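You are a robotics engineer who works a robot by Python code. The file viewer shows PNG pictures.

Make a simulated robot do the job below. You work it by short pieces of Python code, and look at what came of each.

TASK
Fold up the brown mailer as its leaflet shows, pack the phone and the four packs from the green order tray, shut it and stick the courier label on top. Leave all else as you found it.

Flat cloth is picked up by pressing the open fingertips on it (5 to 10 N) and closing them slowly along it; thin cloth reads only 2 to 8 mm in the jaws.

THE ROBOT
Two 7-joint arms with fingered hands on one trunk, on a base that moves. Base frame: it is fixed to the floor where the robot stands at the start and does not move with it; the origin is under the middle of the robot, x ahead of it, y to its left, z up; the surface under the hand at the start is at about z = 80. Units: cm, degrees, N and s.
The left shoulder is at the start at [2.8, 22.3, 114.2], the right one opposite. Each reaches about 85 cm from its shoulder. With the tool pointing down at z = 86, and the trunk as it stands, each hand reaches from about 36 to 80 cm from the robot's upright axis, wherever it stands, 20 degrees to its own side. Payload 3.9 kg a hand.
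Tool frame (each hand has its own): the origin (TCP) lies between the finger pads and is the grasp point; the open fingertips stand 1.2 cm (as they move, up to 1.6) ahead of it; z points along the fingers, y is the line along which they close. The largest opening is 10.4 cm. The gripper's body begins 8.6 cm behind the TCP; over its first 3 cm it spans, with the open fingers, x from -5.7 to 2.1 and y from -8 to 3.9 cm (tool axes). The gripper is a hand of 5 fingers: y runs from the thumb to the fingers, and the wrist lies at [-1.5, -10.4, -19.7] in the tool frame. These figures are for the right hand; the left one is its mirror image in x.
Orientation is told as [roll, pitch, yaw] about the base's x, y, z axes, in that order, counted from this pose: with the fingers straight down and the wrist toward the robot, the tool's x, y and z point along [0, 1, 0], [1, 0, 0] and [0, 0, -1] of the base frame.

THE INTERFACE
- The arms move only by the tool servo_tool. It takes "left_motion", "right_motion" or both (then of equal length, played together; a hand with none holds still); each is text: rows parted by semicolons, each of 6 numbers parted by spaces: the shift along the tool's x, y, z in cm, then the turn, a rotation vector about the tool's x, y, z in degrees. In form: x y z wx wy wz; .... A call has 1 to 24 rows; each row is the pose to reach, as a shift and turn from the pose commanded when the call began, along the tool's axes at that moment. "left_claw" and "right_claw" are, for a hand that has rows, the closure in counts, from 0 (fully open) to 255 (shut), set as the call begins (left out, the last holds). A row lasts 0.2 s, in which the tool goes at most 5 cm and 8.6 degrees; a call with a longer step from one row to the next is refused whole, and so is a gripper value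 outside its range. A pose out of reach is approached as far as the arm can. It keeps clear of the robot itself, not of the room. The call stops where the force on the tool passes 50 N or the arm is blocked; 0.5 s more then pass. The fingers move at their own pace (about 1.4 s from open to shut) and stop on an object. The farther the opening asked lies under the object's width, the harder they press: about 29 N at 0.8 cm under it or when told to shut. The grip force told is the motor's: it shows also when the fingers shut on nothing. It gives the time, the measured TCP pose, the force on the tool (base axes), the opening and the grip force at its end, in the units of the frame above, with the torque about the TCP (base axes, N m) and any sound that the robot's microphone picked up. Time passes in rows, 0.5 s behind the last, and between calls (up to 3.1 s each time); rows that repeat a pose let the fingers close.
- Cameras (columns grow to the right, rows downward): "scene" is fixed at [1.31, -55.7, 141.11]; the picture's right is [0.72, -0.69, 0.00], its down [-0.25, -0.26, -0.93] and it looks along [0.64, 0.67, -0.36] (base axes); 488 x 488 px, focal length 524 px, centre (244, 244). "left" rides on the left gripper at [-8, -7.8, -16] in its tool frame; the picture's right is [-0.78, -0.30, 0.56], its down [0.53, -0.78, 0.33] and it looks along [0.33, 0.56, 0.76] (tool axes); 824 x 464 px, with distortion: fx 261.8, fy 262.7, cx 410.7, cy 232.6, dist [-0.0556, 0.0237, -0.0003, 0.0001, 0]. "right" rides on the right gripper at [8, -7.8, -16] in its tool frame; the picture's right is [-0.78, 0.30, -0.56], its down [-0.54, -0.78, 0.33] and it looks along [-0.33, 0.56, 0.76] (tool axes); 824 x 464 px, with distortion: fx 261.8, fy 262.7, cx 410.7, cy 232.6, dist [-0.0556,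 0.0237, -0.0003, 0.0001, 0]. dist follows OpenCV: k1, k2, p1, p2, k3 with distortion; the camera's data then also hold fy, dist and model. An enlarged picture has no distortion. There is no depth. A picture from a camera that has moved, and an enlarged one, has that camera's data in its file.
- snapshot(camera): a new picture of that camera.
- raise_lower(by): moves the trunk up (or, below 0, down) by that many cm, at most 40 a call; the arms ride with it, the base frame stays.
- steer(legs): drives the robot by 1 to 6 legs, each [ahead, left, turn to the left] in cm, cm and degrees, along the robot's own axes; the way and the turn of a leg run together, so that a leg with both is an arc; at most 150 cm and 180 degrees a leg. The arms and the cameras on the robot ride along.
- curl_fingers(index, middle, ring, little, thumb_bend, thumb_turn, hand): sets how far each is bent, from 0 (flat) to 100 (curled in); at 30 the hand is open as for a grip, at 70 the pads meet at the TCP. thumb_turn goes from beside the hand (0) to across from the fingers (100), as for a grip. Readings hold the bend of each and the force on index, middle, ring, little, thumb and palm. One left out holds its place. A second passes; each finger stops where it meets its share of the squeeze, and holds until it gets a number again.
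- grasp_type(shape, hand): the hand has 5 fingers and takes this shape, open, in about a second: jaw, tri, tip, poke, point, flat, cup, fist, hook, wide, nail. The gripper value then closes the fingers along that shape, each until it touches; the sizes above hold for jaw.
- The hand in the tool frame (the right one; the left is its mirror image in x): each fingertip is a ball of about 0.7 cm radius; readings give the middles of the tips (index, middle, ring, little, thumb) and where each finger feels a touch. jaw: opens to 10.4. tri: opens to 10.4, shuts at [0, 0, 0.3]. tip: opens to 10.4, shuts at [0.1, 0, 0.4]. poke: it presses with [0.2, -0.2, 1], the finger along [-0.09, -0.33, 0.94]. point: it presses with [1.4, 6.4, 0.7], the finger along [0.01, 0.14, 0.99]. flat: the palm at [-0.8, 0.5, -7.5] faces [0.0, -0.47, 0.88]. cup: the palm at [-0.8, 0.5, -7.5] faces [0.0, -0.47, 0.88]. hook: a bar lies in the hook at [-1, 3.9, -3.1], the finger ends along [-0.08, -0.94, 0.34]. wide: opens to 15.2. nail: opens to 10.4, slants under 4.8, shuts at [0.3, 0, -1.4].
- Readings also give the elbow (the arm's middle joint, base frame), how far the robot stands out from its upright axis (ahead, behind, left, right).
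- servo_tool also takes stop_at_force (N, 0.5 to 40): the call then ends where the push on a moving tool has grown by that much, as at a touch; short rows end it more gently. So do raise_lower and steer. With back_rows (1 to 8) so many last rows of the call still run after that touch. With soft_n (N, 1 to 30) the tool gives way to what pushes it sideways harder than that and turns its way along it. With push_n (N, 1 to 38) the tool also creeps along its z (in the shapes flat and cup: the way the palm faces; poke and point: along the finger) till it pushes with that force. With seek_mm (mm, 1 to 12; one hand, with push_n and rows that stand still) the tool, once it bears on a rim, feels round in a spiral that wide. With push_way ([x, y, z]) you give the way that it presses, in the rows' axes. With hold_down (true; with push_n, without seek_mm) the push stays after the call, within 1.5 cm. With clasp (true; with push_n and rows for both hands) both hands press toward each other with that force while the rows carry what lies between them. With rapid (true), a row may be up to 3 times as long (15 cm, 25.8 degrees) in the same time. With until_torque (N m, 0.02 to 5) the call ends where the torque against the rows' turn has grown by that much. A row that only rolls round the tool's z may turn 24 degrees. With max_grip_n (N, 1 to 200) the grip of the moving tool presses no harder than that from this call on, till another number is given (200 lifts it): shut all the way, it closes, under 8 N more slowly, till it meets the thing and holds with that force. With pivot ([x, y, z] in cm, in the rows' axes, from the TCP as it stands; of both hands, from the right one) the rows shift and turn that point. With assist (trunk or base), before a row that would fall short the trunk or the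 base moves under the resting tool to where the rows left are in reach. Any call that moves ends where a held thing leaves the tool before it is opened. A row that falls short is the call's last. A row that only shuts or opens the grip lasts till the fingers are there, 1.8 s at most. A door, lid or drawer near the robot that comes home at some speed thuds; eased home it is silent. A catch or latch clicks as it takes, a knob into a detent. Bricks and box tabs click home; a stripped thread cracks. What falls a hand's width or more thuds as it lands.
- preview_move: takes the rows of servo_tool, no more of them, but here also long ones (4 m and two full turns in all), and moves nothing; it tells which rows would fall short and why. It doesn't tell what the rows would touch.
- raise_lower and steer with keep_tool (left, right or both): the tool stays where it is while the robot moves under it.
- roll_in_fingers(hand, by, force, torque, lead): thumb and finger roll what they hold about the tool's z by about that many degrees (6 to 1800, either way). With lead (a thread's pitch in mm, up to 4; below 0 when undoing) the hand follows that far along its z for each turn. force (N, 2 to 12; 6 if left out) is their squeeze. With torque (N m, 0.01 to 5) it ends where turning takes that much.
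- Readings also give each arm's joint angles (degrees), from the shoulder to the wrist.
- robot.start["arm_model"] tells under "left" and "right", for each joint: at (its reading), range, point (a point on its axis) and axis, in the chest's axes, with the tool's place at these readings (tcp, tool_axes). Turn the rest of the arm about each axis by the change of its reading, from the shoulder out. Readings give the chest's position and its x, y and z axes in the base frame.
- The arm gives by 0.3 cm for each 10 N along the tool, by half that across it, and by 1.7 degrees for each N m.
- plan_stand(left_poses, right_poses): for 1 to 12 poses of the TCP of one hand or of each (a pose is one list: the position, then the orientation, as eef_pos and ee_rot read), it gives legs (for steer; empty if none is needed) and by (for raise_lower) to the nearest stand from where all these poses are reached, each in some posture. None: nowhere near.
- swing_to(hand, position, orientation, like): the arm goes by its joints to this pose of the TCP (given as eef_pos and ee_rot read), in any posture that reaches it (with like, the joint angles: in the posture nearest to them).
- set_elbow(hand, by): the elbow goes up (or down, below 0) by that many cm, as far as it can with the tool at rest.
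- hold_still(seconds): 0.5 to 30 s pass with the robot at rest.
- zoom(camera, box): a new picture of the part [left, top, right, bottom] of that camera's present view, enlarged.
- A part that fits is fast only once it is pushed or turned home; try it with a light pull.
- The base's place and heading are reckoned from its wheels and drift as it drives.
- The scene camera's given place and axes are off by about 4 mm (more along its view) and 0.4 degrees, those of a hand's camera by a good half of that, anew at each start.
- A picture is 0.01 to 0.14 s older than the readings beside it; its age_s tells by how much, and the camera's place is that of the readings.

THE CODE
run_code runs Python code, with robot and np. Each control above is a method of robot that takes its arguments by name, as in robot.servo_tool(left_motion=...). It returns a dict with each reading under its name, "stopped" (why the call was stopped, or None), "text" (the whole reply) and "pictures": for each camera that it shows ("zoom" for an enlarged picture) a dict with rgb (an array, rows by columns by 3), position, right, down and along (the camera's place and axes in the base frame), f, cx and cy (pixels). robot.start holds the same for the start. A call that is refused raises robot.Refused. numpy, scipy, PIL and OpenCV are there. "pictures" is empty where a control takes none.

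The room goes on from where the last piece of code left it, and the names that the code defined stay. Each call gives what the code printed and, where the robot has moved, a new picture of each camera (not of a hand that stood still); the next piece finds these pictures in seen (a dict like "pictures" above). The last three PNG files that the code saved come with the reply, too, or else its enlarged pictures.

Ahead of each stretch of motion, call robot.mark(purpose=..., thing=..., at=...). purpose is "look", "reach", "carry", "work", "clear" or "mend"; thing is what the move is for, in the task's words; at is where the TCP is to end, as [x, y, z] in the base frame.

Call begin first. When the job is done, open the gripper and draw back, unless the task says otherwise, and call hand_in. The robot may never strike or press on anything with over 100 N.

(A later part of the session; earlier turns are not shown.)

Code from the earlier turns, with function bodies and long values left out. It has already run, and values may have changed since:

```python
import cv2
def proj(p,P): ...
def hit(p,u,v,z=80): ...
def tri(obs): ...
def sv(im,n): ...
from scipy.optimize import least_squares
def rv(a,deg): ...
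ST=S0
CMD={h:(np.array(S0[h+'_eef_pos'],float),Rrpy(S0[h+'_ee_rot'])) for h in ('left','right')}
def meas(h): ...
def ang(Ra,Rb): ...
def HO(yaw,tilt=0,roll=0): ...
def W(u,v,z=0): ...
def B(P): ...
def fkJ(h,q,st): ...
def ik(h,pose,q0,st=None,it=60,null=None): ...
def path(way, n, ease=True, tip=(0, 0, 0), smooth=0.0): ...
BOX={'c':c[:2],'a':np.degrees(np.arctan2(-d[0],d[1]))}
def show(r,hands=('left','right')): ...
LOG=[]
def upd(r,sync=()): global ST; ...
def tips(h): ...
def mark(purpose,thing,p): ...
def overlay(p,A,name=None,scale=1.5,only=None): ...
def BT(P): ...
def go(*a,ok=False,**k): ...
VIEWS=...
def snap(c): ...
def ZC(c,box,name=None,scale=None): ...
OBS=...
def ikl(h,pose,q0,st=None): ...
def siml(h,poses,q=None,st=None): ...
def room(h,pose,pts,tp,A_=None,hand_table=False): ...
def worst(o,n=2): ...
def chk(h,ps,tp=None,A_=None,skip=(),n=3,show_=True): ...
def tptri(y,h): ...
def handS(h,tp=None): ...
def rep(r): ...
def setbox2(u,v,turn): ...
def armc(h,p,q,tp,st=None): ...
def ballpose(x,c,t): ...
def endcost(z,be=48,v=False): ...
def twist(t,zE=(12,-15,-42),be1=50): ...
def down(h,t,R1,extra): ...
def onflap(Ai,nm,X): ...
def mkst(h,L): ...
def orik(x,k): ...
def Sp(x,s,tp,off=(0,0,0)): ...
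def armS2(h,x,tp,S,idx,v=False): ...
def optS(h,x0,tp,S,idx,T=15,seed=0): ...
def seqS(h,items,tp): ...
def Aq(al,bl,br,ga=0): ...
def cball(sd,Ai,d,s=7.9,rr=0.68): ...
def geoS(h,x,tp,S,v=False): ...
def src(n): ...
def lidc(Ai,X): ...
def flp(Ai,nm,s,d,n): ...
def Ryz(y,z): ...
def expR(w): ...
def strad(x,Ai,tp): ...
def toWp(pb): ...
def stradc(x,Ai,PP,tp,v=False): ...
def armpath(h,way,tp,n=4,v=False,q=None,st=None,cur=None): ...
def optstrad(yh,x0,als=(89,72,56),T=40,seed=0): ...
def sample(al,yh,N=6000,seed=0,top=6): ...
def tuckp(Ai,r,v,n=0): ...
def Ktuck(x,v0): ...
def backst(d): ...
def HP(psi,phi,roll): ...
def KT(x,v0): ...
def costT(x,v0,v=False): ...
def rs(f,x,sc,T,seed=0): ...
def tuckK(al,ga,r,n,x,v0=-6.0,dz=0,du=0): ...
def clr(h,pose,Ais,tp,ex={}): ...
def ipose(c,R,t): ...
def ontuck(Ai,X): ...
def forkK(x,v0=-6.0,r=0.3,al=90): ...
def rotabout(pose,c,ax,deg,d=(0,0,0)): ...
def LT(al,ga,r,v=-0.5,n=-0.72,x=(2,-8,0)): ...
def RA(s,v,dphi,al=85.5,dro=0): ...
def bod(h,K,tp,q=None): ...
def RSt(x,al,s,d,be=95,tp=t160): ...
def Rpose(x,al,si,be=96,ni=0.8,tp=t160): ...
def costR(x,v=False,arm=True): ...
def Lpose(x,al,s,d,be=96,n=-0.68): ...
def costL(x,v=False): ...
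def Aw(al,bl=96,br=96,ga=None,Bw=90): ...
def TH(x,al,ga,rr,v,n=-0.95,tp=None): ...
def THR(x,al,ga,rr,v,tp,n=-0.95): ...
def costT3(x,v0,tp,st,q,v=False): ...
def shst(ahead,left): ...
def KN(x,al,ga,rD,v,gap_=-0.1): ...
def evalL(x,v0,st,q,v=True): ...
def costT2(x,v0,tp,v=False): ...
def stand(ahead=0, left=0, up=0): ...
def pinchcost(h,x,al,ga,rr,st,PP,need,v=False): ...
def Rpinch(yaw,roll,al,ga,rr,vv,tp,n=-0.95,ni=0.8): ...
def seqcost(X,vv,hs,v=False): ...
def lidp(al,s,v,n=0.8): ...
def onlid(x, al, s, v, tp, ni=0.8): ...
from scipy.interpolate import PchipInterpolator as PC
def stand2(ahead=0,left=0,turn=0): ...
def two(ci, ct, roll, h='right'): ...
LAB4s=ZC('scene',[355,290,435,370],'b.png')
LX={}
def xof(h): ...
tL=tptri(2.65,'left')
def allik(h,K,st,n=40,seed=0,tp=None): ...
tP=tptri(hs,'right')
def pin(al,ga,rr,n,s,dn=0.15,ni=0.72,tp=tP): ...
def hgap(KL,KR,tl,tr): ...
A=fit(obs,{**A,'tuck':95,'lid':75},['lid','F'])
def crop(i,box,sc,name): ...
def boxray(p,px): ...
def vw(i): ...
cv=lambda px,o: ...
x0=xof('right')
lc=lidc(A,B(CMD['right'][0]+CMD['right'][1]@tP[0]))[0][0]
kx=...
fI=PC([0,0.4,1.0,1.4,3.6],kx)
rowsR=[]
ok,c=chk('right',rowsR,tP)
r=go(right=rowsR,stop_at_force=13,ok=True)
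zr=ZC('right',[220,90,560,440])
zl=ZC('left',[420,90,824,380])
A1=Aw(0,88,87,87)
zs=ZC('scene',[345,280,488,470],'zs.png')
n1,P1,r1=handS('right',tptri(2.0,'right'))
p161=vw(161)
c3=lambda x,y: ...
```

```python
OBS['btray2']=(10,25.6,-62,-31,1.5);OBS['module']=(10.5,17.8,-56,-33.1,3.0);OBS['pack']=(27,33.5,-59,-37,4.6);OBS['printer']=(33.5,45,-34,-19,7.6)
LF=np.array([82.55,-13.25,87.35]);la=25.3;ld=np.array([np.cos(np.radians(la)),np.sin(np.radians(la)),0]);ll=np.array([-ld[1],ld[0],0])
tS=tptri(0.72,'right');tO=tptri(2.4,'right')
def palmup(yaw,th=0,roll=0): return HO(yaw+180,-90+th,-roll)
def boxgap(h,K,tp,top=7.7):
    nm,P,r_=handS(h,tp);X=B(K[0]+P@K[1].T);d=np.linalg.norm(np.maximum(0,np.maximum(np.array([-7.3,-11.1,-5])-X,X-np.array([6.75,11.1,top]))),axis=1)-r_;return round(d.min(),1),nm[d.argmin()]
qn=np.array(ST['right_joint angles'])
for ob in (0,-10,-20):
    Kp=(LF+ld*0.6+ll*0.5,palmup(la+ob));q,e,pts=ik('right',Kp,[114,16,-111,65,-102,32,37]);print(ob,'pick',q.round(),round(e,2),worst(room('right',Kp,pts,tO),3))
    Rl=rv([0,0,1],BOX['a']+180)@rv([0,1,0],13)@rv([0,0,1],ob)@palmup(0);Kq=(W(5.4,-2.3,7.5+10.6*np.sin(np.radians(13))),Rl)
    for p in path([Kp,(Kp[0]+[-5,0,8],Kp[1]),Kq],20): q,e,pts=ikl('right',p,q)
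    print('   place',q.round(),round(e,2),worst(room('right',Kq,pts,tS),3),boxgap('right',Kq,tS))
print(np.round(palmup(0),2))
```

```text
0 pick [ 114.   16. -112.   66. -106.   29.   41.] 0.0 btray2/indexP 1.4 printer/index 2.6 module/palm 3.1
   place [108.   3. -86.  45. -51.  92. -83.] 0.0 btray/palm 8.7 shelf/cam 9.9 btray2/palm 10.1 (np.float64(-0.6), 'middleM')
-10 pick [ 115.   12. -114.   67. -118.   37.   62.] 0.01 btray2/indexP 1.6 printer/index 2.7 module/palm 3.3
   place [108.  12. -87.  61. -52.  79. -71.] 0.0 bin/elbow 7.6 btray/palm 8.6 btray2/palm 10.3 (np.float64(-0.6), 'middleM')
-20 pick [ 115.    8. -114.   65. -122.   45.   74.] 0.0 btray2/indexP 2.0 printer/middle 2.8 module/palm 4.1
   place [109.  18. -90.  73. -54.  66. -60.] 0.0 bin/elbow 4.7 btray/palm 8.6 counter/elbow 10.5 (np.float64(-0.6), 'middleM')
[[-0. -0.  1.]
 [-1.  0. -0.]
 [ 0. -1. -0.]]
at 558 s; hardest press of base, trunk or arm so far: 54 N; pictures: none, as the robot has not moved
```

```python
ob=-8;Rp=palmup(la+ob,2);zp=Rp[:,2]
Kgr=(LF+ld*0.5+ll*0.4+[0,0,0.1],Rp);Kpre=(Kgr[0]-zp*4.5,Rp)
Kl=(CMD['right'][0]+np.array([0.5,-1.5,4.5]),CMD['right'][1])
q0=np.array(ST['right_joint angles'],float);q1=ik('right',Kl,q0)[0]
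Kp2=(Kpre[0]-zp*4+[0,0,3.5],palmup(la+ob,8));q2=ik('right',Kp2,[115,12,-114,70,-116,36,58])[0];print(q1.round(),q2.round())
def fkp(h,q):
    P,R,pts,axs,J=fkJ(h,q,ST);return (P,R),pts
way=[CMD['right'],Kl]
for t in np.linspace(0,1,9)[1:-1]:
    K,pts=fkp('right',q1+(q2-q1)*t);way.append(K);print(BT(K[0]).round(1),boxgap('right',K,tP),worst(room('right',K,pts,tO),2),hgap(CMD['left'],K,tL,tP))
way+=[Kp2,Kpre]
print(sum(ang(a_[1],b_[1]) for a_,b_ in zip(way,way[1:])))
rowsR=path(way,24,ease=False,smooth=0.6);print(max(ang(p[1],q[1]) for p,q in zip([CMD['right']]+rowsR,rowsR)),max(np.linalg.norm(p[0]-q[0]) for p,q in zip([CMD['right']]+rowsR,rowsR)))
print(chk('right',rowsR,tO),[boxgap('right',K,tP)[0] for K in rowsR])
```

```text
[ 128.  -15.  -90.   80. -102.   97.  -78.] [ 126.   24. -113.   88. -108.   47.   59.]
[ 3.2 -5.5 12.3] (np.float64(3.1), 'middle') bin/upper 17.9 holder/upper 20.9 (np.float64(10.0), 'cam', 'cam')
[ 7.  -7.3 12.6] (np.float64(2.7), 'middle') bin/upper 17.5 btray/littleP 20.1 (np.float64(5.0), 'cam', 'cam')
[10.6 -9.8 13. ] (np.float64(2.9), 'middle') bin/upper 17.1 btray/palm 17.2 (np.float64(4.7), 'cam', 'cam')
[ 13.8 -13.   13.3] (np.float64(4.9), 'littleP') btray/palm 14.4 btray2/middleP 15.6 (np.float64(8.7), 'indexM', 'thumb')
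[ 16.6 -16.7  13.3] (np.float64(6.2), 'littleM') btray/palm 11.9 btray2/middleP 12.5 (np.float64(9.5), 'indexP', 'thumb')
[ 18.7 -20.9  13.1] (np.float64(8.4), 'littleP') btray/middleP 9.6 btray2/middleP 9.6 (np.float64(13.3), 'palm', 'thumb')
[ 20.3 -25.5  12.4] (np.float64(10.1), 'littleP') btray2/middleP 6.9 module/middleP 7.0 (np.float64(18.8), 'palm', 'thumb')
165.09118899841607
7.358073331344878 3.912981398960246
  chk right l [  92   21  -73   81 -136   61   44] e0.0 sw -73 el [ 41 -42  94] bin/elbow 0.8 module/indexP 1.2 btray2/indexP 1.6
  chk right m [  92   21  -73   81 -136   61   44] e0.0 sw -73 el [ 41 -42  94] bin/elbow 0.7 module/indexP 1.2 btray2/indexP 1.6
(np.True_, np.float64(0.743728660287533)) [np.float64(2.4), np.float64(3.4), np.float64(3.2), np.float64(3.1), np.float64(3.0), np.float64(2.8), np.float64(2.6), np.float64(2.5), np.float64(2.7), np.float64(3.4), np.float64(4.4), np.float64(4.9), np.float64(5.3), np.float64(5.8), np.float64(6.4), np.float64(7.2), np.float64(8.1), np.float64(8.7), np.float64(9.4), np.float64(10.1), np.float64(10.8), np.float64(11.6), np.float64(12.4), np.float64(12.2)]
at 558 s; hardest press of base, trunk or arm so far: 54 N; pictures: scene
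```

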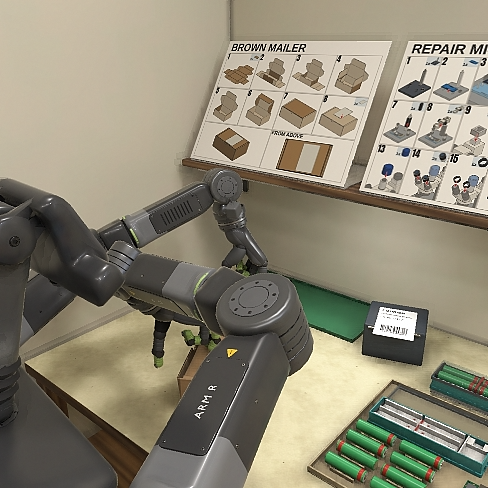

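```python
for ob_ in (-8,-15,-22):
    Rp_=palmup(la+ob_,2);Kg=(LF+ld*0.5+ll*0.8+[0,0,0.1],Rp_);Kpr=(Kg[0]-Rp_[:,2]*4,Rp_);K2=(Kpr[0]-Rp_[:,2]*3+[0,2,3.5],palmup(la+ob_-5,8))
    q2_=ik('right',K2,[115,12,-114,70,-116,36,58])[0]
    w_=[CMD['right'],Kl]+[fkp('right',q1+(q2_-q1)*t)[0] for t in np.linspace(0,1,9)[1:-1]]+[K2,Kpr];rr_=path(w_,24,ease=False,smooth=0.6)
    oo=siml('right',rr_+[Kg]);print(ob_,[(BT(o[2][3]).round().astype(int).tolist(),worst({k:v for k,v in room('right',K,o[2],tO).items() if 'elbow' in k or 'upper' in k or 'fore' in k},1)) for o,K in list(zip(oo,rr_+[Kg]))[14::2]])
K,pts=fkp('right',q2);print(q2,BT(pts[3]),worst(room('right',K,pts,tO),3))
oo=siml('right',path([Kp2,Kpre,Kgr],8),q=q2);print([(BT(o[2][3]).round().tolist()) for o in oo[::2]],worst(room('right',Kgr,oo[-1][2],tO),4))
print([ (r['t'],r.get('right_elbow')) for r in LOG if 'swing' in r['text']][:3])
```

```text
-8 [([-12, -45, 24], 'bin/elbow 11.4'), ([-12, -47, 22], 'bin/elbow 9.3'), ([-12, -48, 20], 'bin/elbow 7.2'), ([-13, -50, 19], 'bin/elbow 5.4'), ([-13, -51, 17], 'bin/elbow 4.0'), ([-13, -50, 15], 'holder/elbow 4.1')]
-15 [([-12, -43, 24], 'bin/elbow 13.0'), ([-12, -45, 23], 'bin/elbow 11.1'), ([-12, -46, 21], 'bin/elbow 9.2'), ([-12, -48, 19], 'bin/elbow 7.5'), ([-13, -49, 17], 'bin/elbow 6.1'), ([-13, -48, 15], 'holder/elbow 4.8')]
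-22 [([-12, -42, 24], 'holder/elbow 13.9'), ([-12, -43, 23], 'holder/elbow 12.5'), ([-12, -44, 21], 'holder/elbow 11.0'), ([-12, -46, 20], 'holder/elbow 9.4'), ([-12, -47, 18], 'holder/elbow 7.5'), ([-12, -46, 16], 'holder/elbow 5.6')]
[ 125.84061221   23.50948958 -112.73349198   88.33807175 -107.55112712
   46.8039861    58.65372654] [-16.69473422 -54.49067326  30.16590436] module/middleP 4.3 btray2/middleP 4.8 btray/middleP 6.2
[[-16.0, -54.0, 30.0], [-15.0, -53.0, 28.0], [-14.0, -52.0, 26.0], [-13.0, -50.0, 26.0]] btray2/indexP 1.7 printer/index 2.8 module/palm 3.2 pack/indexP 6.3
[]
at 558 s; hardest press of base, trunk or arm so far: 54 N; pictures: none, as the robot has not moved
```

```python
ob=-12;Rp=palmup(la+ob,2);Kgr=(LF+ld*0.5+ll*0.6+[0,0,0.1],Rp);Kpre=(Kgr[0]-Rp[:,2]*4,Rp);K2=(Kpre[0]-Rp[:,2]*2+[0,1.5,3.0],palmup(la+ob-4,7))
q2_=ik('right',K2,[115,12,-114,70,-116,36,58])[0]
w_=[CMD['right'],Kl]+[fkp('right',q1+(q2_-q1)*t)[0] for t in np.linspace(0,1,9)[1:-1]]+[K2];rowsR=path(w_,24,ease=False,smooth=0.6)
print(max(ang(p[1],q[1]) for p,q in zip([CMD['right']]+rowsR,rowsR)),min(boxgap('right',K,tP)[0] for K in rowsR),min(boxgap('right',K,tO)[0] for K in rowsR),min(hgap(CMD['left'],K,tL,tO)[0] for K in rowsR))
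ok,c=chk('right',rowsR,tO);assert ok and c>3
mark('reach','courier label',K2[0])
r=go(right=rowsR,right_claw=170,ok=True);print(r['stopped'],BT(np.array(ST['right_elbow'])))
V1=ZC('right',[250,130,470,330],'zr.png');zl=ZC('left',[420,90,824,380]);overlay(zl,Aw(0),'zl.png',1.2,only=['lid','F','SR']);zs=ZC('scene',[150,290,290,430],'zs.png')
```

```text
7.212322870118249 2.1 2.3 3.3
  chk right l [  98   15  -74   80 -134   74   52] e0.0 sw -75 el [ 42 -39  97] bin/elbow 4.9 btray2/indexP 5.5 module/indexP 5.6
  chk right m [  98   15  -74   80 -134   74   52] e0.0 sw -75 el [ 42 -39  97] bin/elbow 4.9 btray2/indexP 5.5 module/indexP 5.6
  [right off [-0.08 -0.07 -0.06] 0.6 deg]
t 563.6 stopped=None
 R box[26.05  4.43 10.6 ] rot[-0.2, 83.4, -171.3] F[-0.4, 0.1, -0.4] T[0.01, -0.02, 0.01] open 3.61 grip 0.0 ff[0.1, 0.0, 0.1, 0.1, 0.0, 0.0]
    q[  96   15  -72   81 -137   75   52] elbow[42.39, -38.68, 96.58]
 extra {"right joints allow a turn about the tool's z of": [160.0, -130.0], 'hardest press of base, trunk or arm so far': '54 N', 'stops so far': 1}
None [-13.17531869 -50.48783494  16.58      ]
at 564 s; hardest press of base, trunk or arm so far: 54 N; pictures: scene, right, zr.png, zl.png, zs.png
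```

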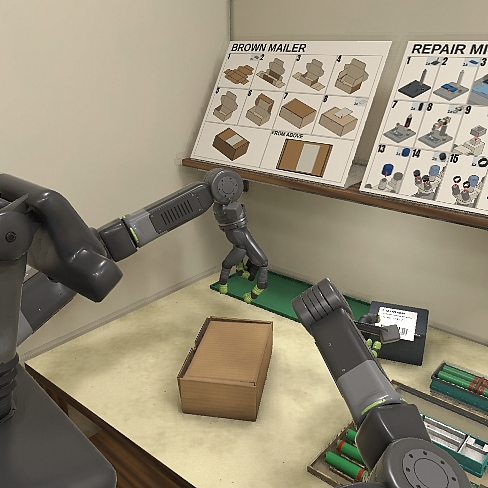

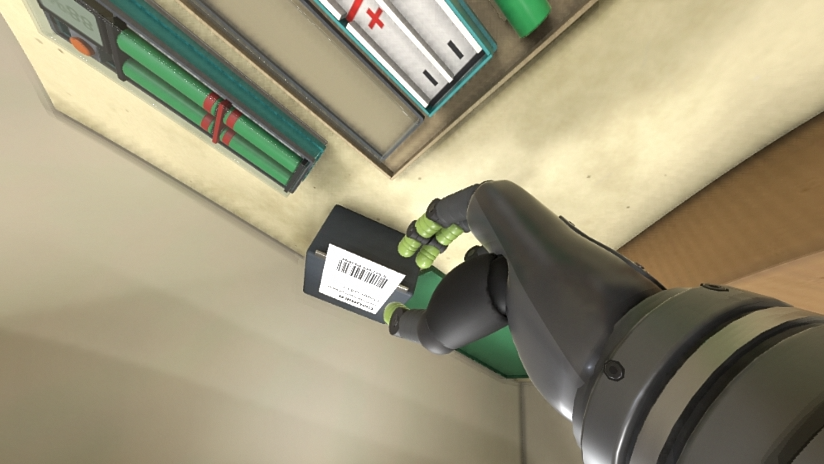

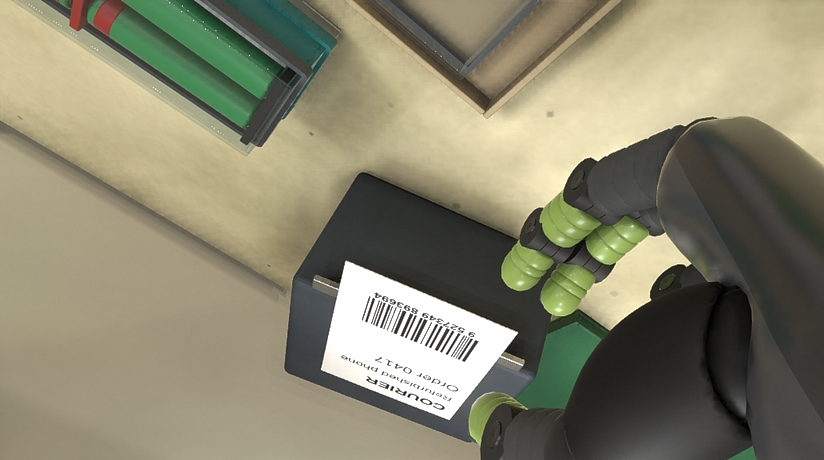

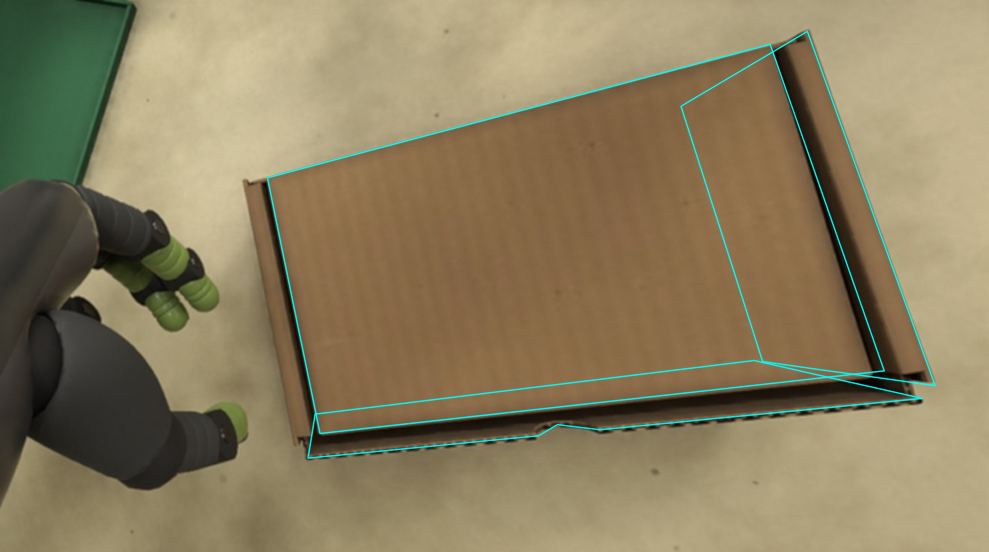

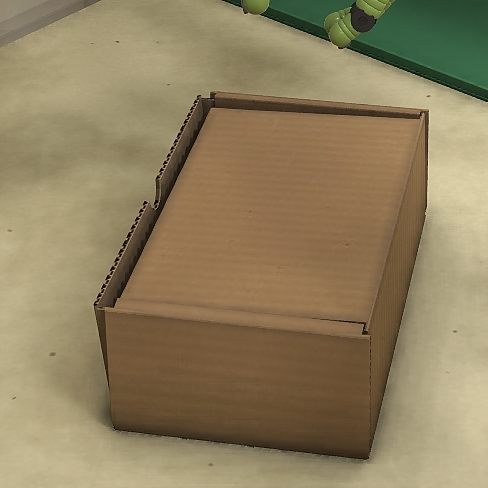

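```python
p163=vw(163)
def quad(p,guess,thr=None,pad=6):
    # refine the four corners of the white label by fitting its edges
    g_=cv2.cvtColor(np.ascontiguousarray(p['rgb']),cv2.COLOR_RGB2GRAY).astype(np.float32);G=np.array(guess,float);L_=[];c=G.mean(0)
    from scipy.ndimage import map_coordinates as mc
    for i in range(4):
        a_,b_=G[i],G[(i+1)%4];t=(b_-a_)/np.linalg.norm(b_-a_);n=np.array([t[1],-t[0]]);n*=np.sign(n@(a_-c));P=[]
        for f in np.linspace(.1,.9,25):
            s=np.arange(-pad,pad+.01,.1);x=a_+(b_-a_)*f+s[:,None]*n;v=mc(g_,[x[:,1],x[:,0]],order=1);d=-np.convolve(np.gradient(v),np.ones(9)/9,'same');j=d.argmax()
            if d[j]>1.0: P.append(x[j])
        P=np.array(P);vx,vy,x0_,y0_=cv2.fitLine(P.astype(np.float32),cv2.DIST_HUBER,0.3,.01,.01).ravel();L_.append(np.cross([x0_,y0_,1],[x0_+vx,y0_+vy,1]))
    return np.array([(lambda x:x[:2]/x[2])(np.cross(L_[i-1],L_[i])) for i in range(4)])
Q1=quad(V1,[(450,419),(321,371),(345,261),(517,332)]);print(Q1.round(1))
g163=np.array([proj(p163,LX[k]) for k in('TL','TR','BR','BL')]);Q2=quad(p163,g163,pad=4);print(g163.round(1),Q2.round(1))
QS=np.array([(153,103),(381,140),(356,311),(107,265)])
for nm,vs in [('R+R',[(V1,Q1),(p163,Q2)]),('R+scene',[(V1,Q1),(LAB4s,QS)]),('all',[(V1,Q1),(p163,Q2),(LAB4s,QS)])]:
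    def corners(x):
        d=np.array([np.cos(np.radians(x[3])),np.sin(np.radians(x[3])),0]);l=np.array([-d[1],d[0],0]);F=x[:3]
        return np.array([F+d*x[4]+l*x[5]/2,F+d*x[4]-l*x[5]/2,F-l*x[5]/2,F+l*x[5]/2])
    s=least_squares(lambda x:np.concatenate([((proj(p,corners(x))-Q)/p['f']*25).ravel() for p,Q in vs]),np.r_[LF,25,11.2,7.6]);print(nm,s.x.round(2),np.abs(s.fun).max().round(2))
for z in (87.2,87.5,87.8):
    C=np.array([hit(V1,*q,z) for q in Q1]);print(z,((C[2]+C[3])/2).round(2),[round(np.linalg.norm(C[i]-C[(i+1)%4]),2) for i in range(4)])
```

```text
[[449.1 420. ]
 [320.4 369.7]
 [344.9 259.6]
 [518.3 332.2]]
[[562.   58.1]
 [607.   63.9]
 [627.9 126.9]
 [580.1 123. ]] [[561.9  57.8]
 [607.8  64.7]
 [629.7 128.4]
 [580.4 123.8]]
R+R [ 82.51 -13.26  87.46  24.69  11.53   7.66] 0.15
R+scene [ 81.93 -13.59  87.97  24.69  11.38   7.41] 0.05
all [ 82.51 -13.26  87.46  24.7   11.53   7.65] 0.15
87.2 [ 83.1  -13.01  87.2 ] [np.float64(7.91), np.float64(12.13), np.float64(7.85), np.float64(12.15)]
87.5 [ 82.65 -13.23  87.5 ] [np.float64(7.73), np.float64(11.85), np.float64(7.67), np.float64(11.87)]
87.8 [ 82.2  -13.46  87.8 ] [np.float64(7.55), np.float64(11.57), np.float64(7.49), np.float64(11.59)]
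at 564 s; hardest press of base, trunk or arm so far: 54 N; pictures: none, as the robot has not moved
```

```python
LF=np.array([82.4,-13.35,87.6]);la=24.7;ld=np.array([np.cos(np.radians(la)),np.sin(np.radians(la)),0]);ll=np.array([-ld[1],ld[0],0])
Rp=palmup(la+ob,1);Kgr=(LF+ld*0.5+ll*0.4+[0,0,0.1],Rp);Kpre=(Kgr[0]-Rp[:,2]*3.2+[0,0,0.2],Rp)
rowsR=path([CMD['right'],Kpre,Kgr],9,smooth=0.3)
for K in rowsR:
    X=K[0]+tO[[0,1,4]]@K[1].T-LF;print((X@ld).round(1),X[:,2].round(1))
ok,c=chk('right',rowsR,tO);assert ok and c>1
mark('reach','courier label',Kgr[0])
r=go(right=rowsR,ok=True);print(r['stopped'],BT(np.array(ST['right_elbow'])))
V2=ZC('right',[290,170,490,360],'zr.png');zs=ZC('scene',[355,290,435,370],'zs.png')
```

```text
[-4.4 -4.  -3.8] [0.3 0.3 5.1]
[-4.  -3.6 -3.5] [-0.2 -0.2  4.6]
[-3.5 -3.1 -3.1] [-0.8 -0.8  4. ]
[-2.9 -2.5 -2.7] [-1.4 -1.4  3.5]
[-2.2 -1.8 -2.1] [-1.8 -1.8  3. ]
[-1.4 -1.  -1.3] [-2.1 -2.1  2.8]
[-0.6 -0.2 -0.4] [-2.2 -2.2  2.6]
[0.1 0.5 0.3] [-2.3 -2.3  2.6]
[0.6 1.  0.8] [-2.3 -2.3  2.5]
  chk right l [  93   13  -73   67 -140   58   44] e0.0 sw -72 el [ 42 -37  94] btray2/indexP 1.9 module/palm 2.3 printer/index 3.0
  chk right m [  93   13  -73   67 -140   58   44] e0.0 sw -72 el [ 42 -37  94] btray2/indexP 1.9 module/palm 2.3 printer/index 3.0
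  [right off [ 0.05 -0.13  0.05] 0.2 deg]
t 565.9 stopped=None
 R box[29.86  8.97  7.75] rot[-2.7, 89.2, -170.0] F[0.1, -0.2, 0.2] T[-0.03, 0.03, 0.02] open 3.61 grip 0.0 ff[0.1, 0.0, 0.2, 0.0, 0.1, 0.0]
    q[  93   13  -72   68 -140   58   44] elbow[42.54, -37.63, 94.21]
 extra {"right joints allow a turn about the tool's z of": [180.0, -120.0], 'hardest press of base, trunk or arm so far': '54 N', 'stops so far': 1}
None [-12.93006511 -49.45591892  14.21      ]
at 566 s; hardest press of base, trunk or arm so far: 54 N; pictures: scene, right, zr.png, zs.png
```

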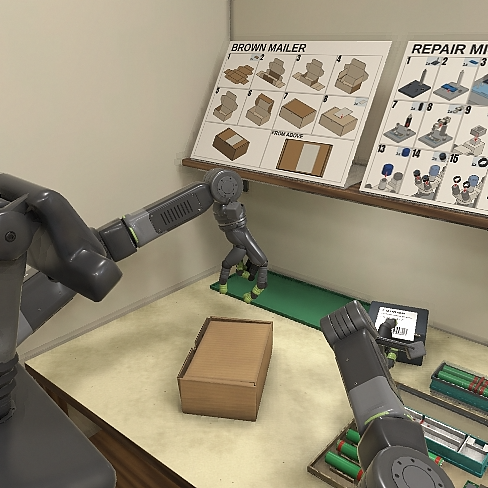

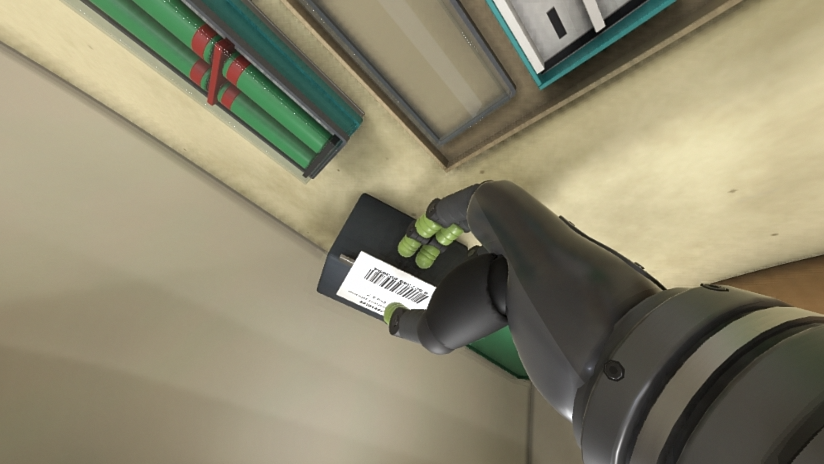

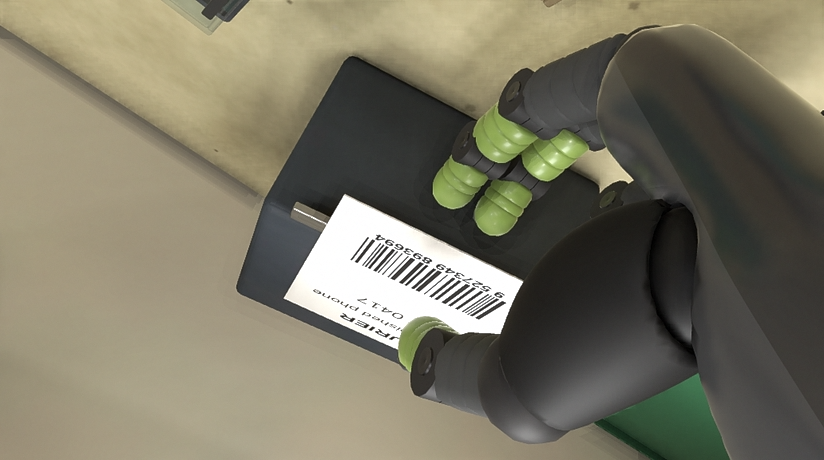

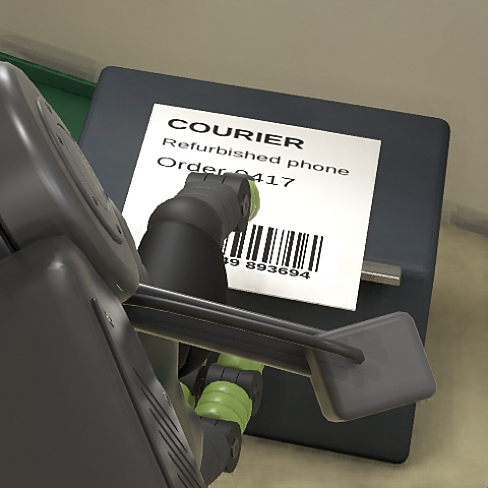

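```python
print(tri([(V1,*Q1[2]),(V2,344,194)]),tri([(V1,*Q1[1]),(V2,284,298)]))
def f(x):
    C=corners(x);e=proj(V2,C[2:4]);t=(e[1]-e[0])/np.linalg.norm(e[1]-e[0]);n=np.array([-t[1],t[0]])
    return np.r_[np.concatenate([((proj(p,C)-Q)/p['f']*w).ravel() for p,Q,w in [(V1,Q1,25),(p163,Q2,12)]]),((proj(V2,C[1:3])-[(284,298),(344,194)])/V2['f']*20).ravel(),(np.array([523,280])-e[0])@n/V2['f']*20,(x[5]-7.62)*.5]
s=least_squares(f,np.r_[LF,25,11.4,7.6]);print(s.x.round(2),np.abs(s.fun).max().round(2));XL=s.x
X=tips('right')[[0,1,4]]-XL[:3];print((X@ld).round(2),(X@ll).round(2),X[:,2].round(2),(meas('right')[0]-XL[:3]).round(2))
```

```text
(array([ 84.12955043, -16.7199675 ,  87.4439418 ]), [0.1, 0.1]) (array([ 94.94647447, -11.74165826,  87.39777081]), [0.13, 0.13])
[ 82.49 -13.27  87.46  24.64  11.72   7.61] 0.11
[0.55 0.94 0.66] [-0.78  1.01  0.17] [-2.13 -2.09  2.76] [0.25 0.36 0.29]
at 566 s; hardest press of base, trunk or arm so far: 54 N; pictures: none, as the robot has not moved
```

```python
Kg2=(CMD['right'][0]+ld*0.2+[0,0,-0.15],CMD['right'][1])
mark('reach','courier label',Kg2[0])
r=go(right=[Kg2]*5,right_claw=255,max_grip_n=8,ok=True);rep(r)
V3=ZC('right',[290,170,490,360],'zr.png');zs=ZC('scene',[355,290,435,370],'zs.png')
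```

```text
[right off [ 0.03 -0.2   0.08] 0.2 deg]
t 567.4 stopped=None
 R box[29.94  9.12  7.63] rot[-3.7, 89.2, -171.0] F[0.6, 0.4, 0.1] T[0.0, 0.0, 0.02] open 0.00 grip 0.0 ff[0.2, 0.2, 0.0, 0.0, 0.3, 0.0]
    q[  93   13  -73   67 -140   58   44] elbow[42.18, -37.26, 94.36]
 extra {'left_mean force': [0.03, -0.26, -0.19], 'right_mean force': [-0.09, 0.22, -0.12], "right joints allow a turn about the tool's z of": [180.0, -120.0], 'hardest press of base, trunk or arm so far': '54 N', 'stops so far': 1}
[[-0.91, 2.59, 0.4], [0.87, 2.58, 0.41], [2.53, -0.72, -5.53], [3.57, -0.83, -6.13], [0.02, -2.87, 0.29]] [[0.92, 0.33, 0.51], [-0.87, 0.37, 0.44], [-2.53, -0.64, -5.47], [-3.66, -0.84, -6.26], [0.0, -1.13, 0.28]]
[[ 0.93 13.06 10.79]
 [-4.15 12.44 12.9 ]] [[30.98  9.22  7.29]
 [30.05  9.39  8.76]] None None
mean F box [ 0.23 -0.13 -0.19] [-0.23  0.05 -0.12]
at 567 s; hardest press of base, trunk or arm so far: 54 N; pictures: scene, right, zr.png, zs.png
```

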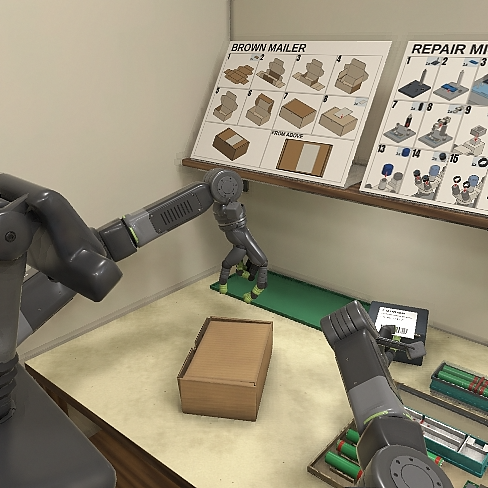

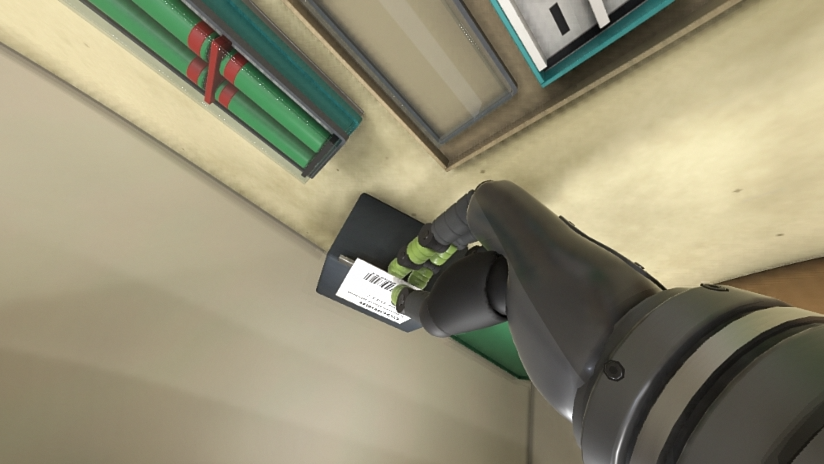

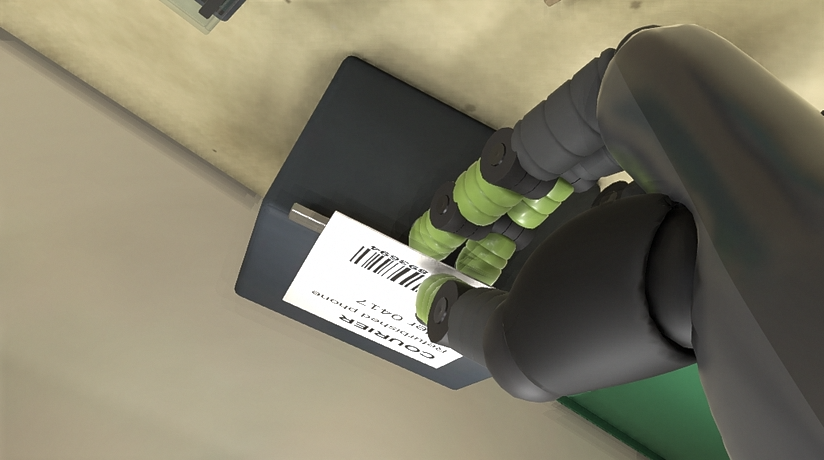

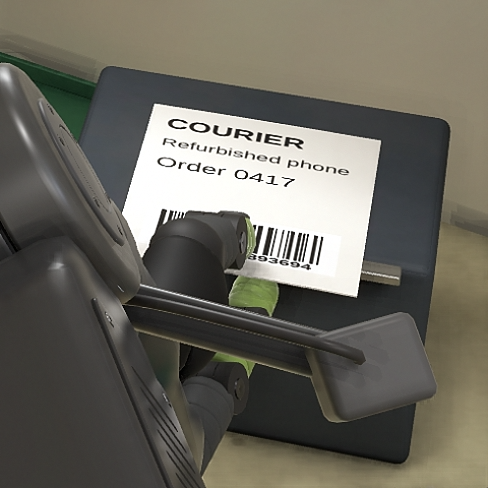

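```python
a_=LAB4s['rgb'].astype(float);b_=zs['rgb'].astype(float)
sv(cv2.resize(np.dstack([a_[...,1],b_[...,1],b_[...,1]]).astype(np.uint8)[80:330,80:420],None,fx=3,fy=3,interpolation=cv2.INTER_CUBIC),'d.png')
ZC('right',[325,240,425,340],'zr.png');print(LOG[-1]['text'][-900:])
```

```text
89.2, -171.0]
right_contact_force: [0.6, 0.4, 0.1]
right_mean force: [-0.09, 0.22, -0.12]
right_wrist_torque: [0.0, 0.0, 0.02]
right_opening: 0.0
right_grip_force: 0.0
right_shape: tri
right_bend: [68.0, 71.0, 95.0, 96.0, 67.0, 100.0]
right_finger forces: [0.2, 0.2, 0.0, 0.0, 0.3, 0.0]
right_fingertips: [[0.92, 0.33, 0.51], [-0.87, 0.37, 0.44], [-2.53, -0.64, -5.47], [-3.66, -0.84, -6.26], [0.0, -1.13, 0.28]]
right_joint angles: [92.7, 12.8, -72.6, 67.0, -140.1, 58.1, 44.3]
right_elbow: [42.18, -37.26, 94.36]
right joints allow a turn about the tool's z of: [180.0, -120.0]
trunk travel left (down, up): [-13.0, 26.2]
robot x, y, heading: [3.21, -8.31, -1.8]
stands out: [81.3, 43.6, 44.5, 35.3]
chest position: [7.68, -8.45, 100.87]
chest axes: [[0.9699, -0.0287, -0.2417], [0.0294, 0.9996, -0.0009], [0.2417, -0.0062, 0.9703]]
hardest press of base, trunk or arm so far: 54 N
stops so far: 1
at 567 s; hardest press of base, trunk or arm so far: 54 N; pictures: d.png, zr.png
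```

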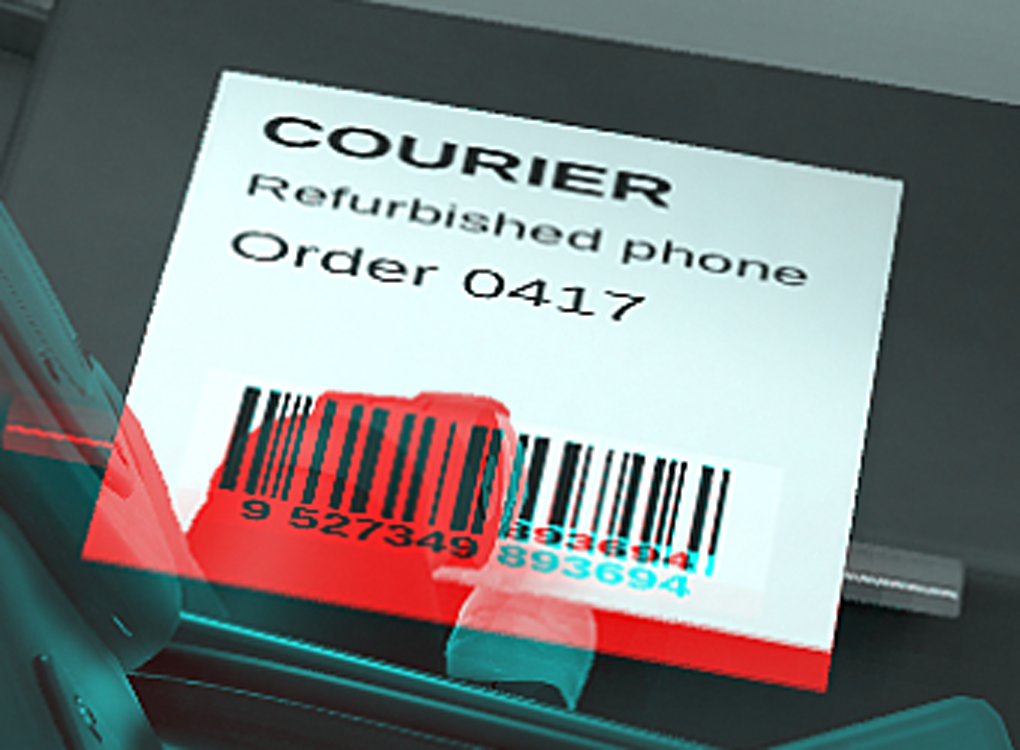

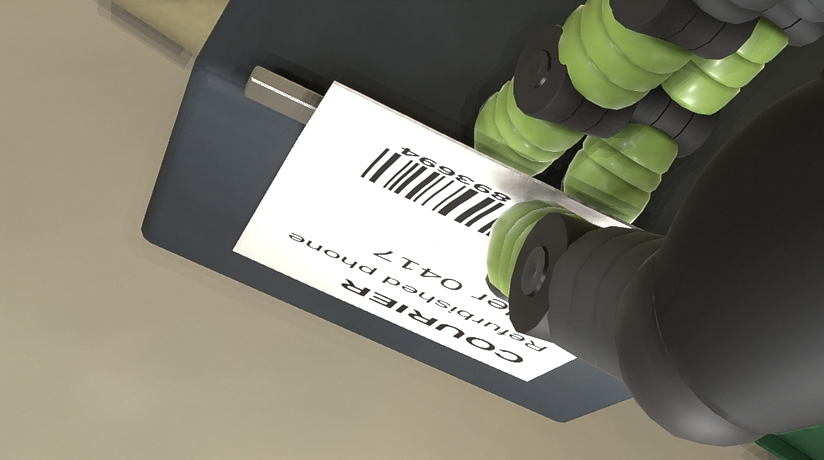

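```python
r=robot.hold_still(seconds=0.5);upd(r);show(r,['right']);rep(r)
V3=ZC('right',[325,240,425,340],'zr.png')
```

```text
t 567.9 stopped=None
 R box[29.97  9.13  7.59] rot[-3.3, 89.2, -170.7] F[0.0, 0.2, -0.9] T[-0.04, 0.02, 0.03] open 0.00 grip 8.0 ff[3.3, 2.0, 0.0, 0.1, 5.5, 0.0]
    q[  93   13  -73   67 -140   58   44] elbow[42.18, -37.26, 94.36]
 extra {'left_mean force': [0.22, -0.18, 0.22], 'right_mean force': [0.48, 0.59, 0.07], 'right_touch': [[0.84, -0.45, 0.43], [-0.94, -0.24, 0.41], None, None, [0.07, -0.45, 0.19]], 'hardest press of base, trunk or arm so far': '54 N', 'stops so far': 1}
[[-0.91, 2.59, 0.4], [0.87, 2.58, 0.41], [2.53, -0.72, -5.53], [3.57, -0.83, -6.13], [0.02, -2.87, 0.29]] [[0.93, 0.18, 0.37], [-0.87, 0.19, 0.25], [-2.48, -0.71, -5.73], [-3.64, -0.8, -6.25], [0.02, -0.93, 0.32]]
[[ 0.94 13.08 10.77]
 [-4.15 12.46 12.87]] [[30.97  9.1   7.4 ]
 [30.12  9.43  8.52]] None [[0.84, -0.45, 0.43], [-0.94, -0.24, 0.41], None, None, [0.07, -0.45, 0.19]]
mean F box [0.27 0.07 0.22] [-0.2   0.73  0.07]
at 568 s; hardest press of base, trunk or arm so far: 54 N; pictures: scene, zr.png
```

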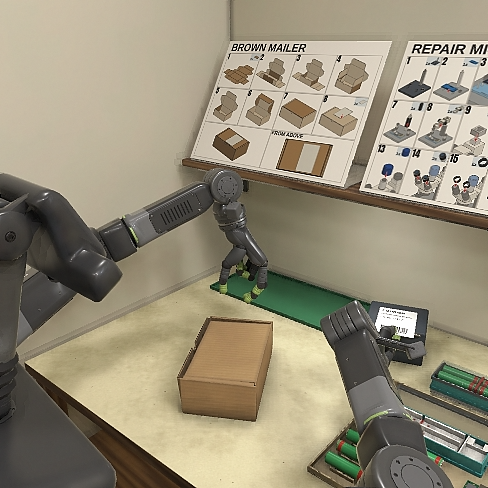

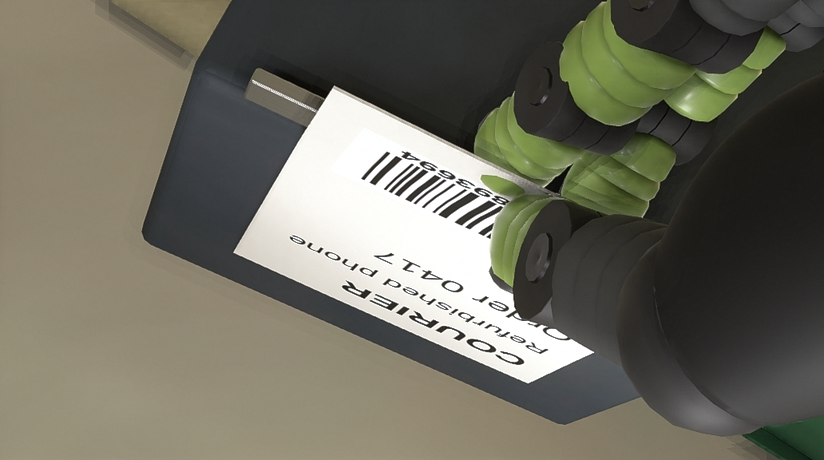

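```python
K0=CMD['right']
def pe(x,z,th): return (K0[0]+ld*x+[0,0,z],rv(ll,th)@K0[1])
way=[K0,pe(0.5,1.2,5),pe(1.7,3.2,11),pe(5.3,9.6,13),pe(5.0,11.3,10)]
rowsR=path(way,22,ease=False,smooth=0.15)
ok,c=chk('right',rowsR,tS);assert ok and c>1
mark('work','courier label',rowsR[-1][0])
r=go(right=rowsR,stop_at_force=4.5,ok=True);rep(r);print(r['stopped'],r.get('heard'))
V4=ZC('right',[230,150,520,440],'zr.png');zs=ZC('scene',[335,230,465,370],'zs.png')
```

```text
chk right l [ 114  -14  -67   10 -117   62   10] e1.0 sw -70 el [ 42 -22 106] printer/index 2.2 btray2/indexP 2.6 printer/middle 3.0
  chk right m [ 115  -16  -69    4 -113   60    7] e0.9 sw 107 el [ 41 -21 107] printer/index 2.2 btray2/indexP 2.6 printer/middle 3.0
right hand would fall short: row 18, 19, 20, 21, 22 (row 18: the arm is stretched; short by 0.5 cm and 0.0 degrees; the last pose is in reach with the trunk moved by -5.0 cm; with assist the robot looks for a place from which the rows are in reach)
Traceback (most recent call last):
  File "code475", line 5, in <module>
    ok,c=chk('right',rowsR,tS);assert ok and c>1
                                      ^^^^^^^^^^
AssertionError
at 568 s; hardest press of base, trunk or arm so far: 54 N; pictures: scene
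```

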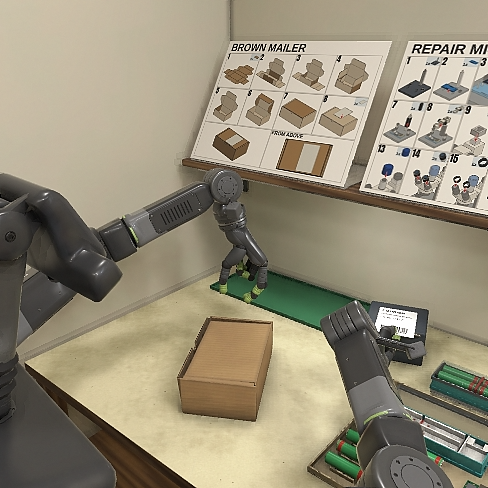

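```python
way=[K0,pe(0.5,1.2,2),pe(1.6,3.2,3),pe(4.9,9.4,1),pe(4.4,11.3,0)]
rowsR=path(way,20,ease=False,smooth=0.15)
ok,c=chk('right',rowsR,tS);print([int(o[0][3]) for o in siml('right',rowsR)]);assert ok and c>1
mark('work','courier label',rowsR[-1][0])
r=go(right=rowsR,stop_at_force=4.5,ok=True);rep(r);print(r['stopped'],r.get('heard'))
V4=ZC('right',[230,150,520,440],'zr.png');zs=ZC('scene',[335,230,465,370],'zs.png')
```

```text
chk right l [ 106    1  -68   43 -129   59   29] e0.0 sw -70 el [ 44 -30 102] printer/index 2.2 printer/middle 2.8 btray2/indexP 2.9
  chk right m [ 106    1  -68   43 -129   59   29] e0.0 sw -70 el [ 44 -30 102] printer/index 2.2 printer/middle 2.8 btray2/indexP 2.9
[64, 63, 61, 60, 58, 57, 56, 54, 53, 52, 50, 49, 47, 45, 44, 42, 41, 41, 42, 43]
  [right resynced; off by [ -3.77  -1.93 -10.47]]
t 569.1 stopped=stopped in row 3 (right hand): the force on the tool changed by as much as was asked; the commanded pose now lies on the row's line, as far along as the tool got
 R box[29.97  9.34  8.38] rot[4.3, 87.7, -163.1] F[-0.4, -0.5, -0.6] T[-0.02, 0.0, -0.03] open 0.00 grip 8.0 ff[4.6, 3.2, 0.0, 0.0, 7.1, 0.0]
    q[  94   12  -72   65 -138   60   42] elbow[42.5, -37.1, 95.45]
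 extra {'right_touch': [[0.77, -0.33, 0.32], [-0.91, -0.35, 0.38], None, None, [0.02, -0.38, 0.28]], "right joints allow a turn about the tool's z of": [170.0, -120.0], 'hardest press of base, trunk or arm so far': '54 N', 'stops so far': 1, 'stopped in row 3 (right hand)': "the force on the tool changed by as much as was asked; the commanded pose now lies on the row's line, as far along as the tool got"}
[[-0.91, 2.59, 0.4], [0.87, 2.58, 0.41], [2.53, -0.72, -5.53], [3.57, -0.83, -6.13], [0.02, -2.87, 0.29]] [[0.93, 0.18, 0.37], [-0.84, 0.34, 0.34], [-2.5, -0.49, -6.51], [-3.74, -0.44, -7.17], [0.02, -0.92, 0.32]]
[[ 0.93 13.06 10.78]
 [-4.16 12.45 12.88]] [[30.97  9.31  8.19]
 [30.13  9.66  9.29]] None [[0.77, -0.33, 0.32], [-0.91, -0.35, 0.38], None, None, [0.02, -0.38, 0.28]]
mean F box [-0.51  0.49 -0.1 ] [ 0.17 -0.62 -0.6 ]
stopped in row 3 (right hand): the force on the tool changed by as much as was asked; the commanded pose now lies on the row's line, as far along as the tool got None
at 569 s; hardest press of base, trunk or arm so far: 54 N; pictures: scene, right, zr.png, zs.png
```

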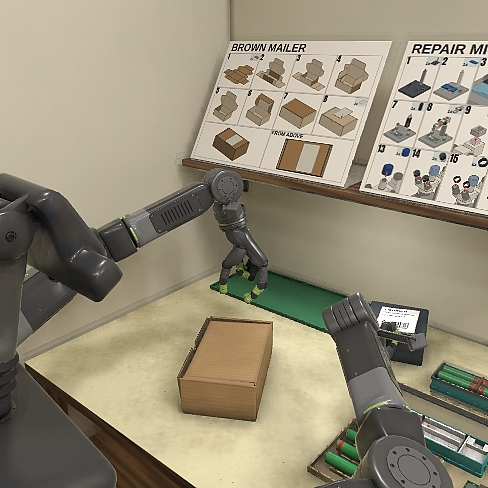

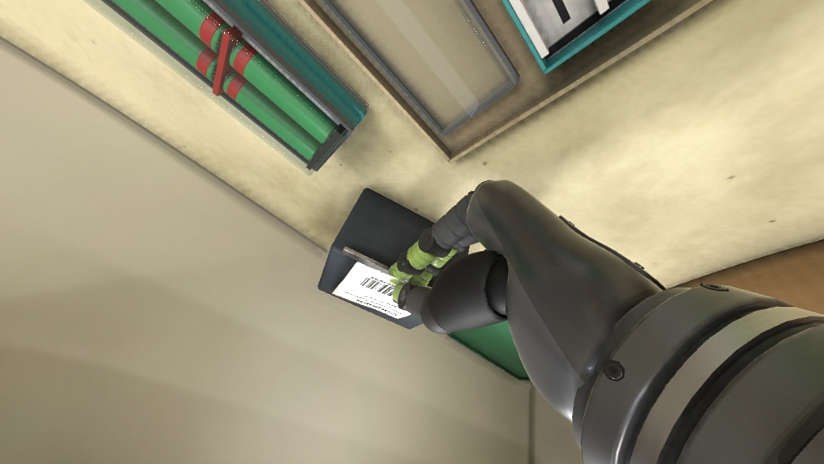

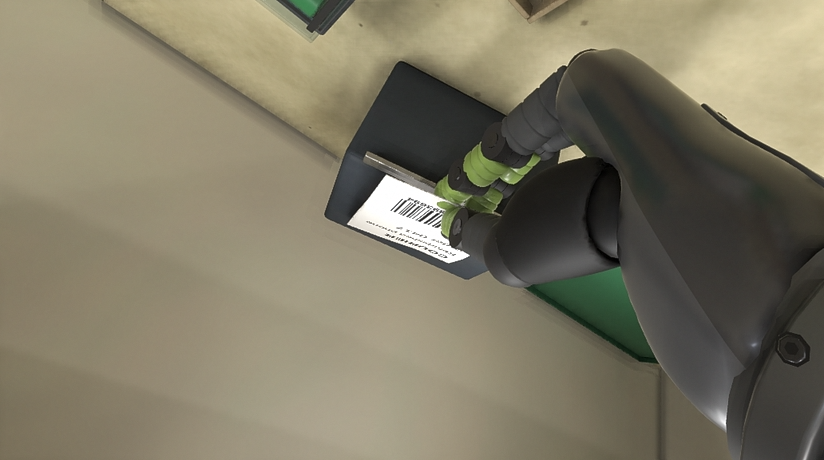

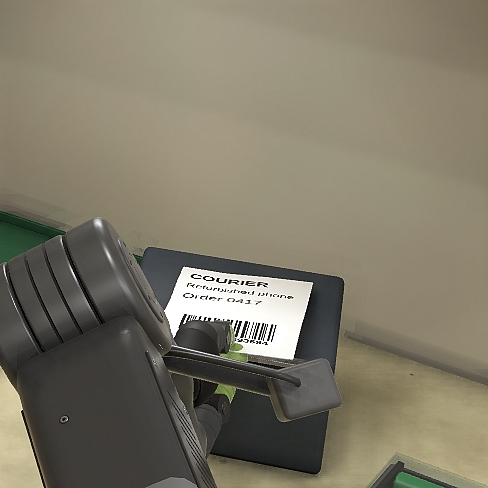

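```python
zs=ZC('scene',[355,290,435,370],'zs.png');V4=ZC('right',[325,240,425,340],'zr.png')
zl=snap('left');sv(zl['rgb'][0:120,270:450].repeat(4,0).repeat(4,1),'zl.png')
```

```text
at 569 s; hardest press of base, trunk or arm so far: 54 N; pictures: zs.png, zr.png, zl.png
```

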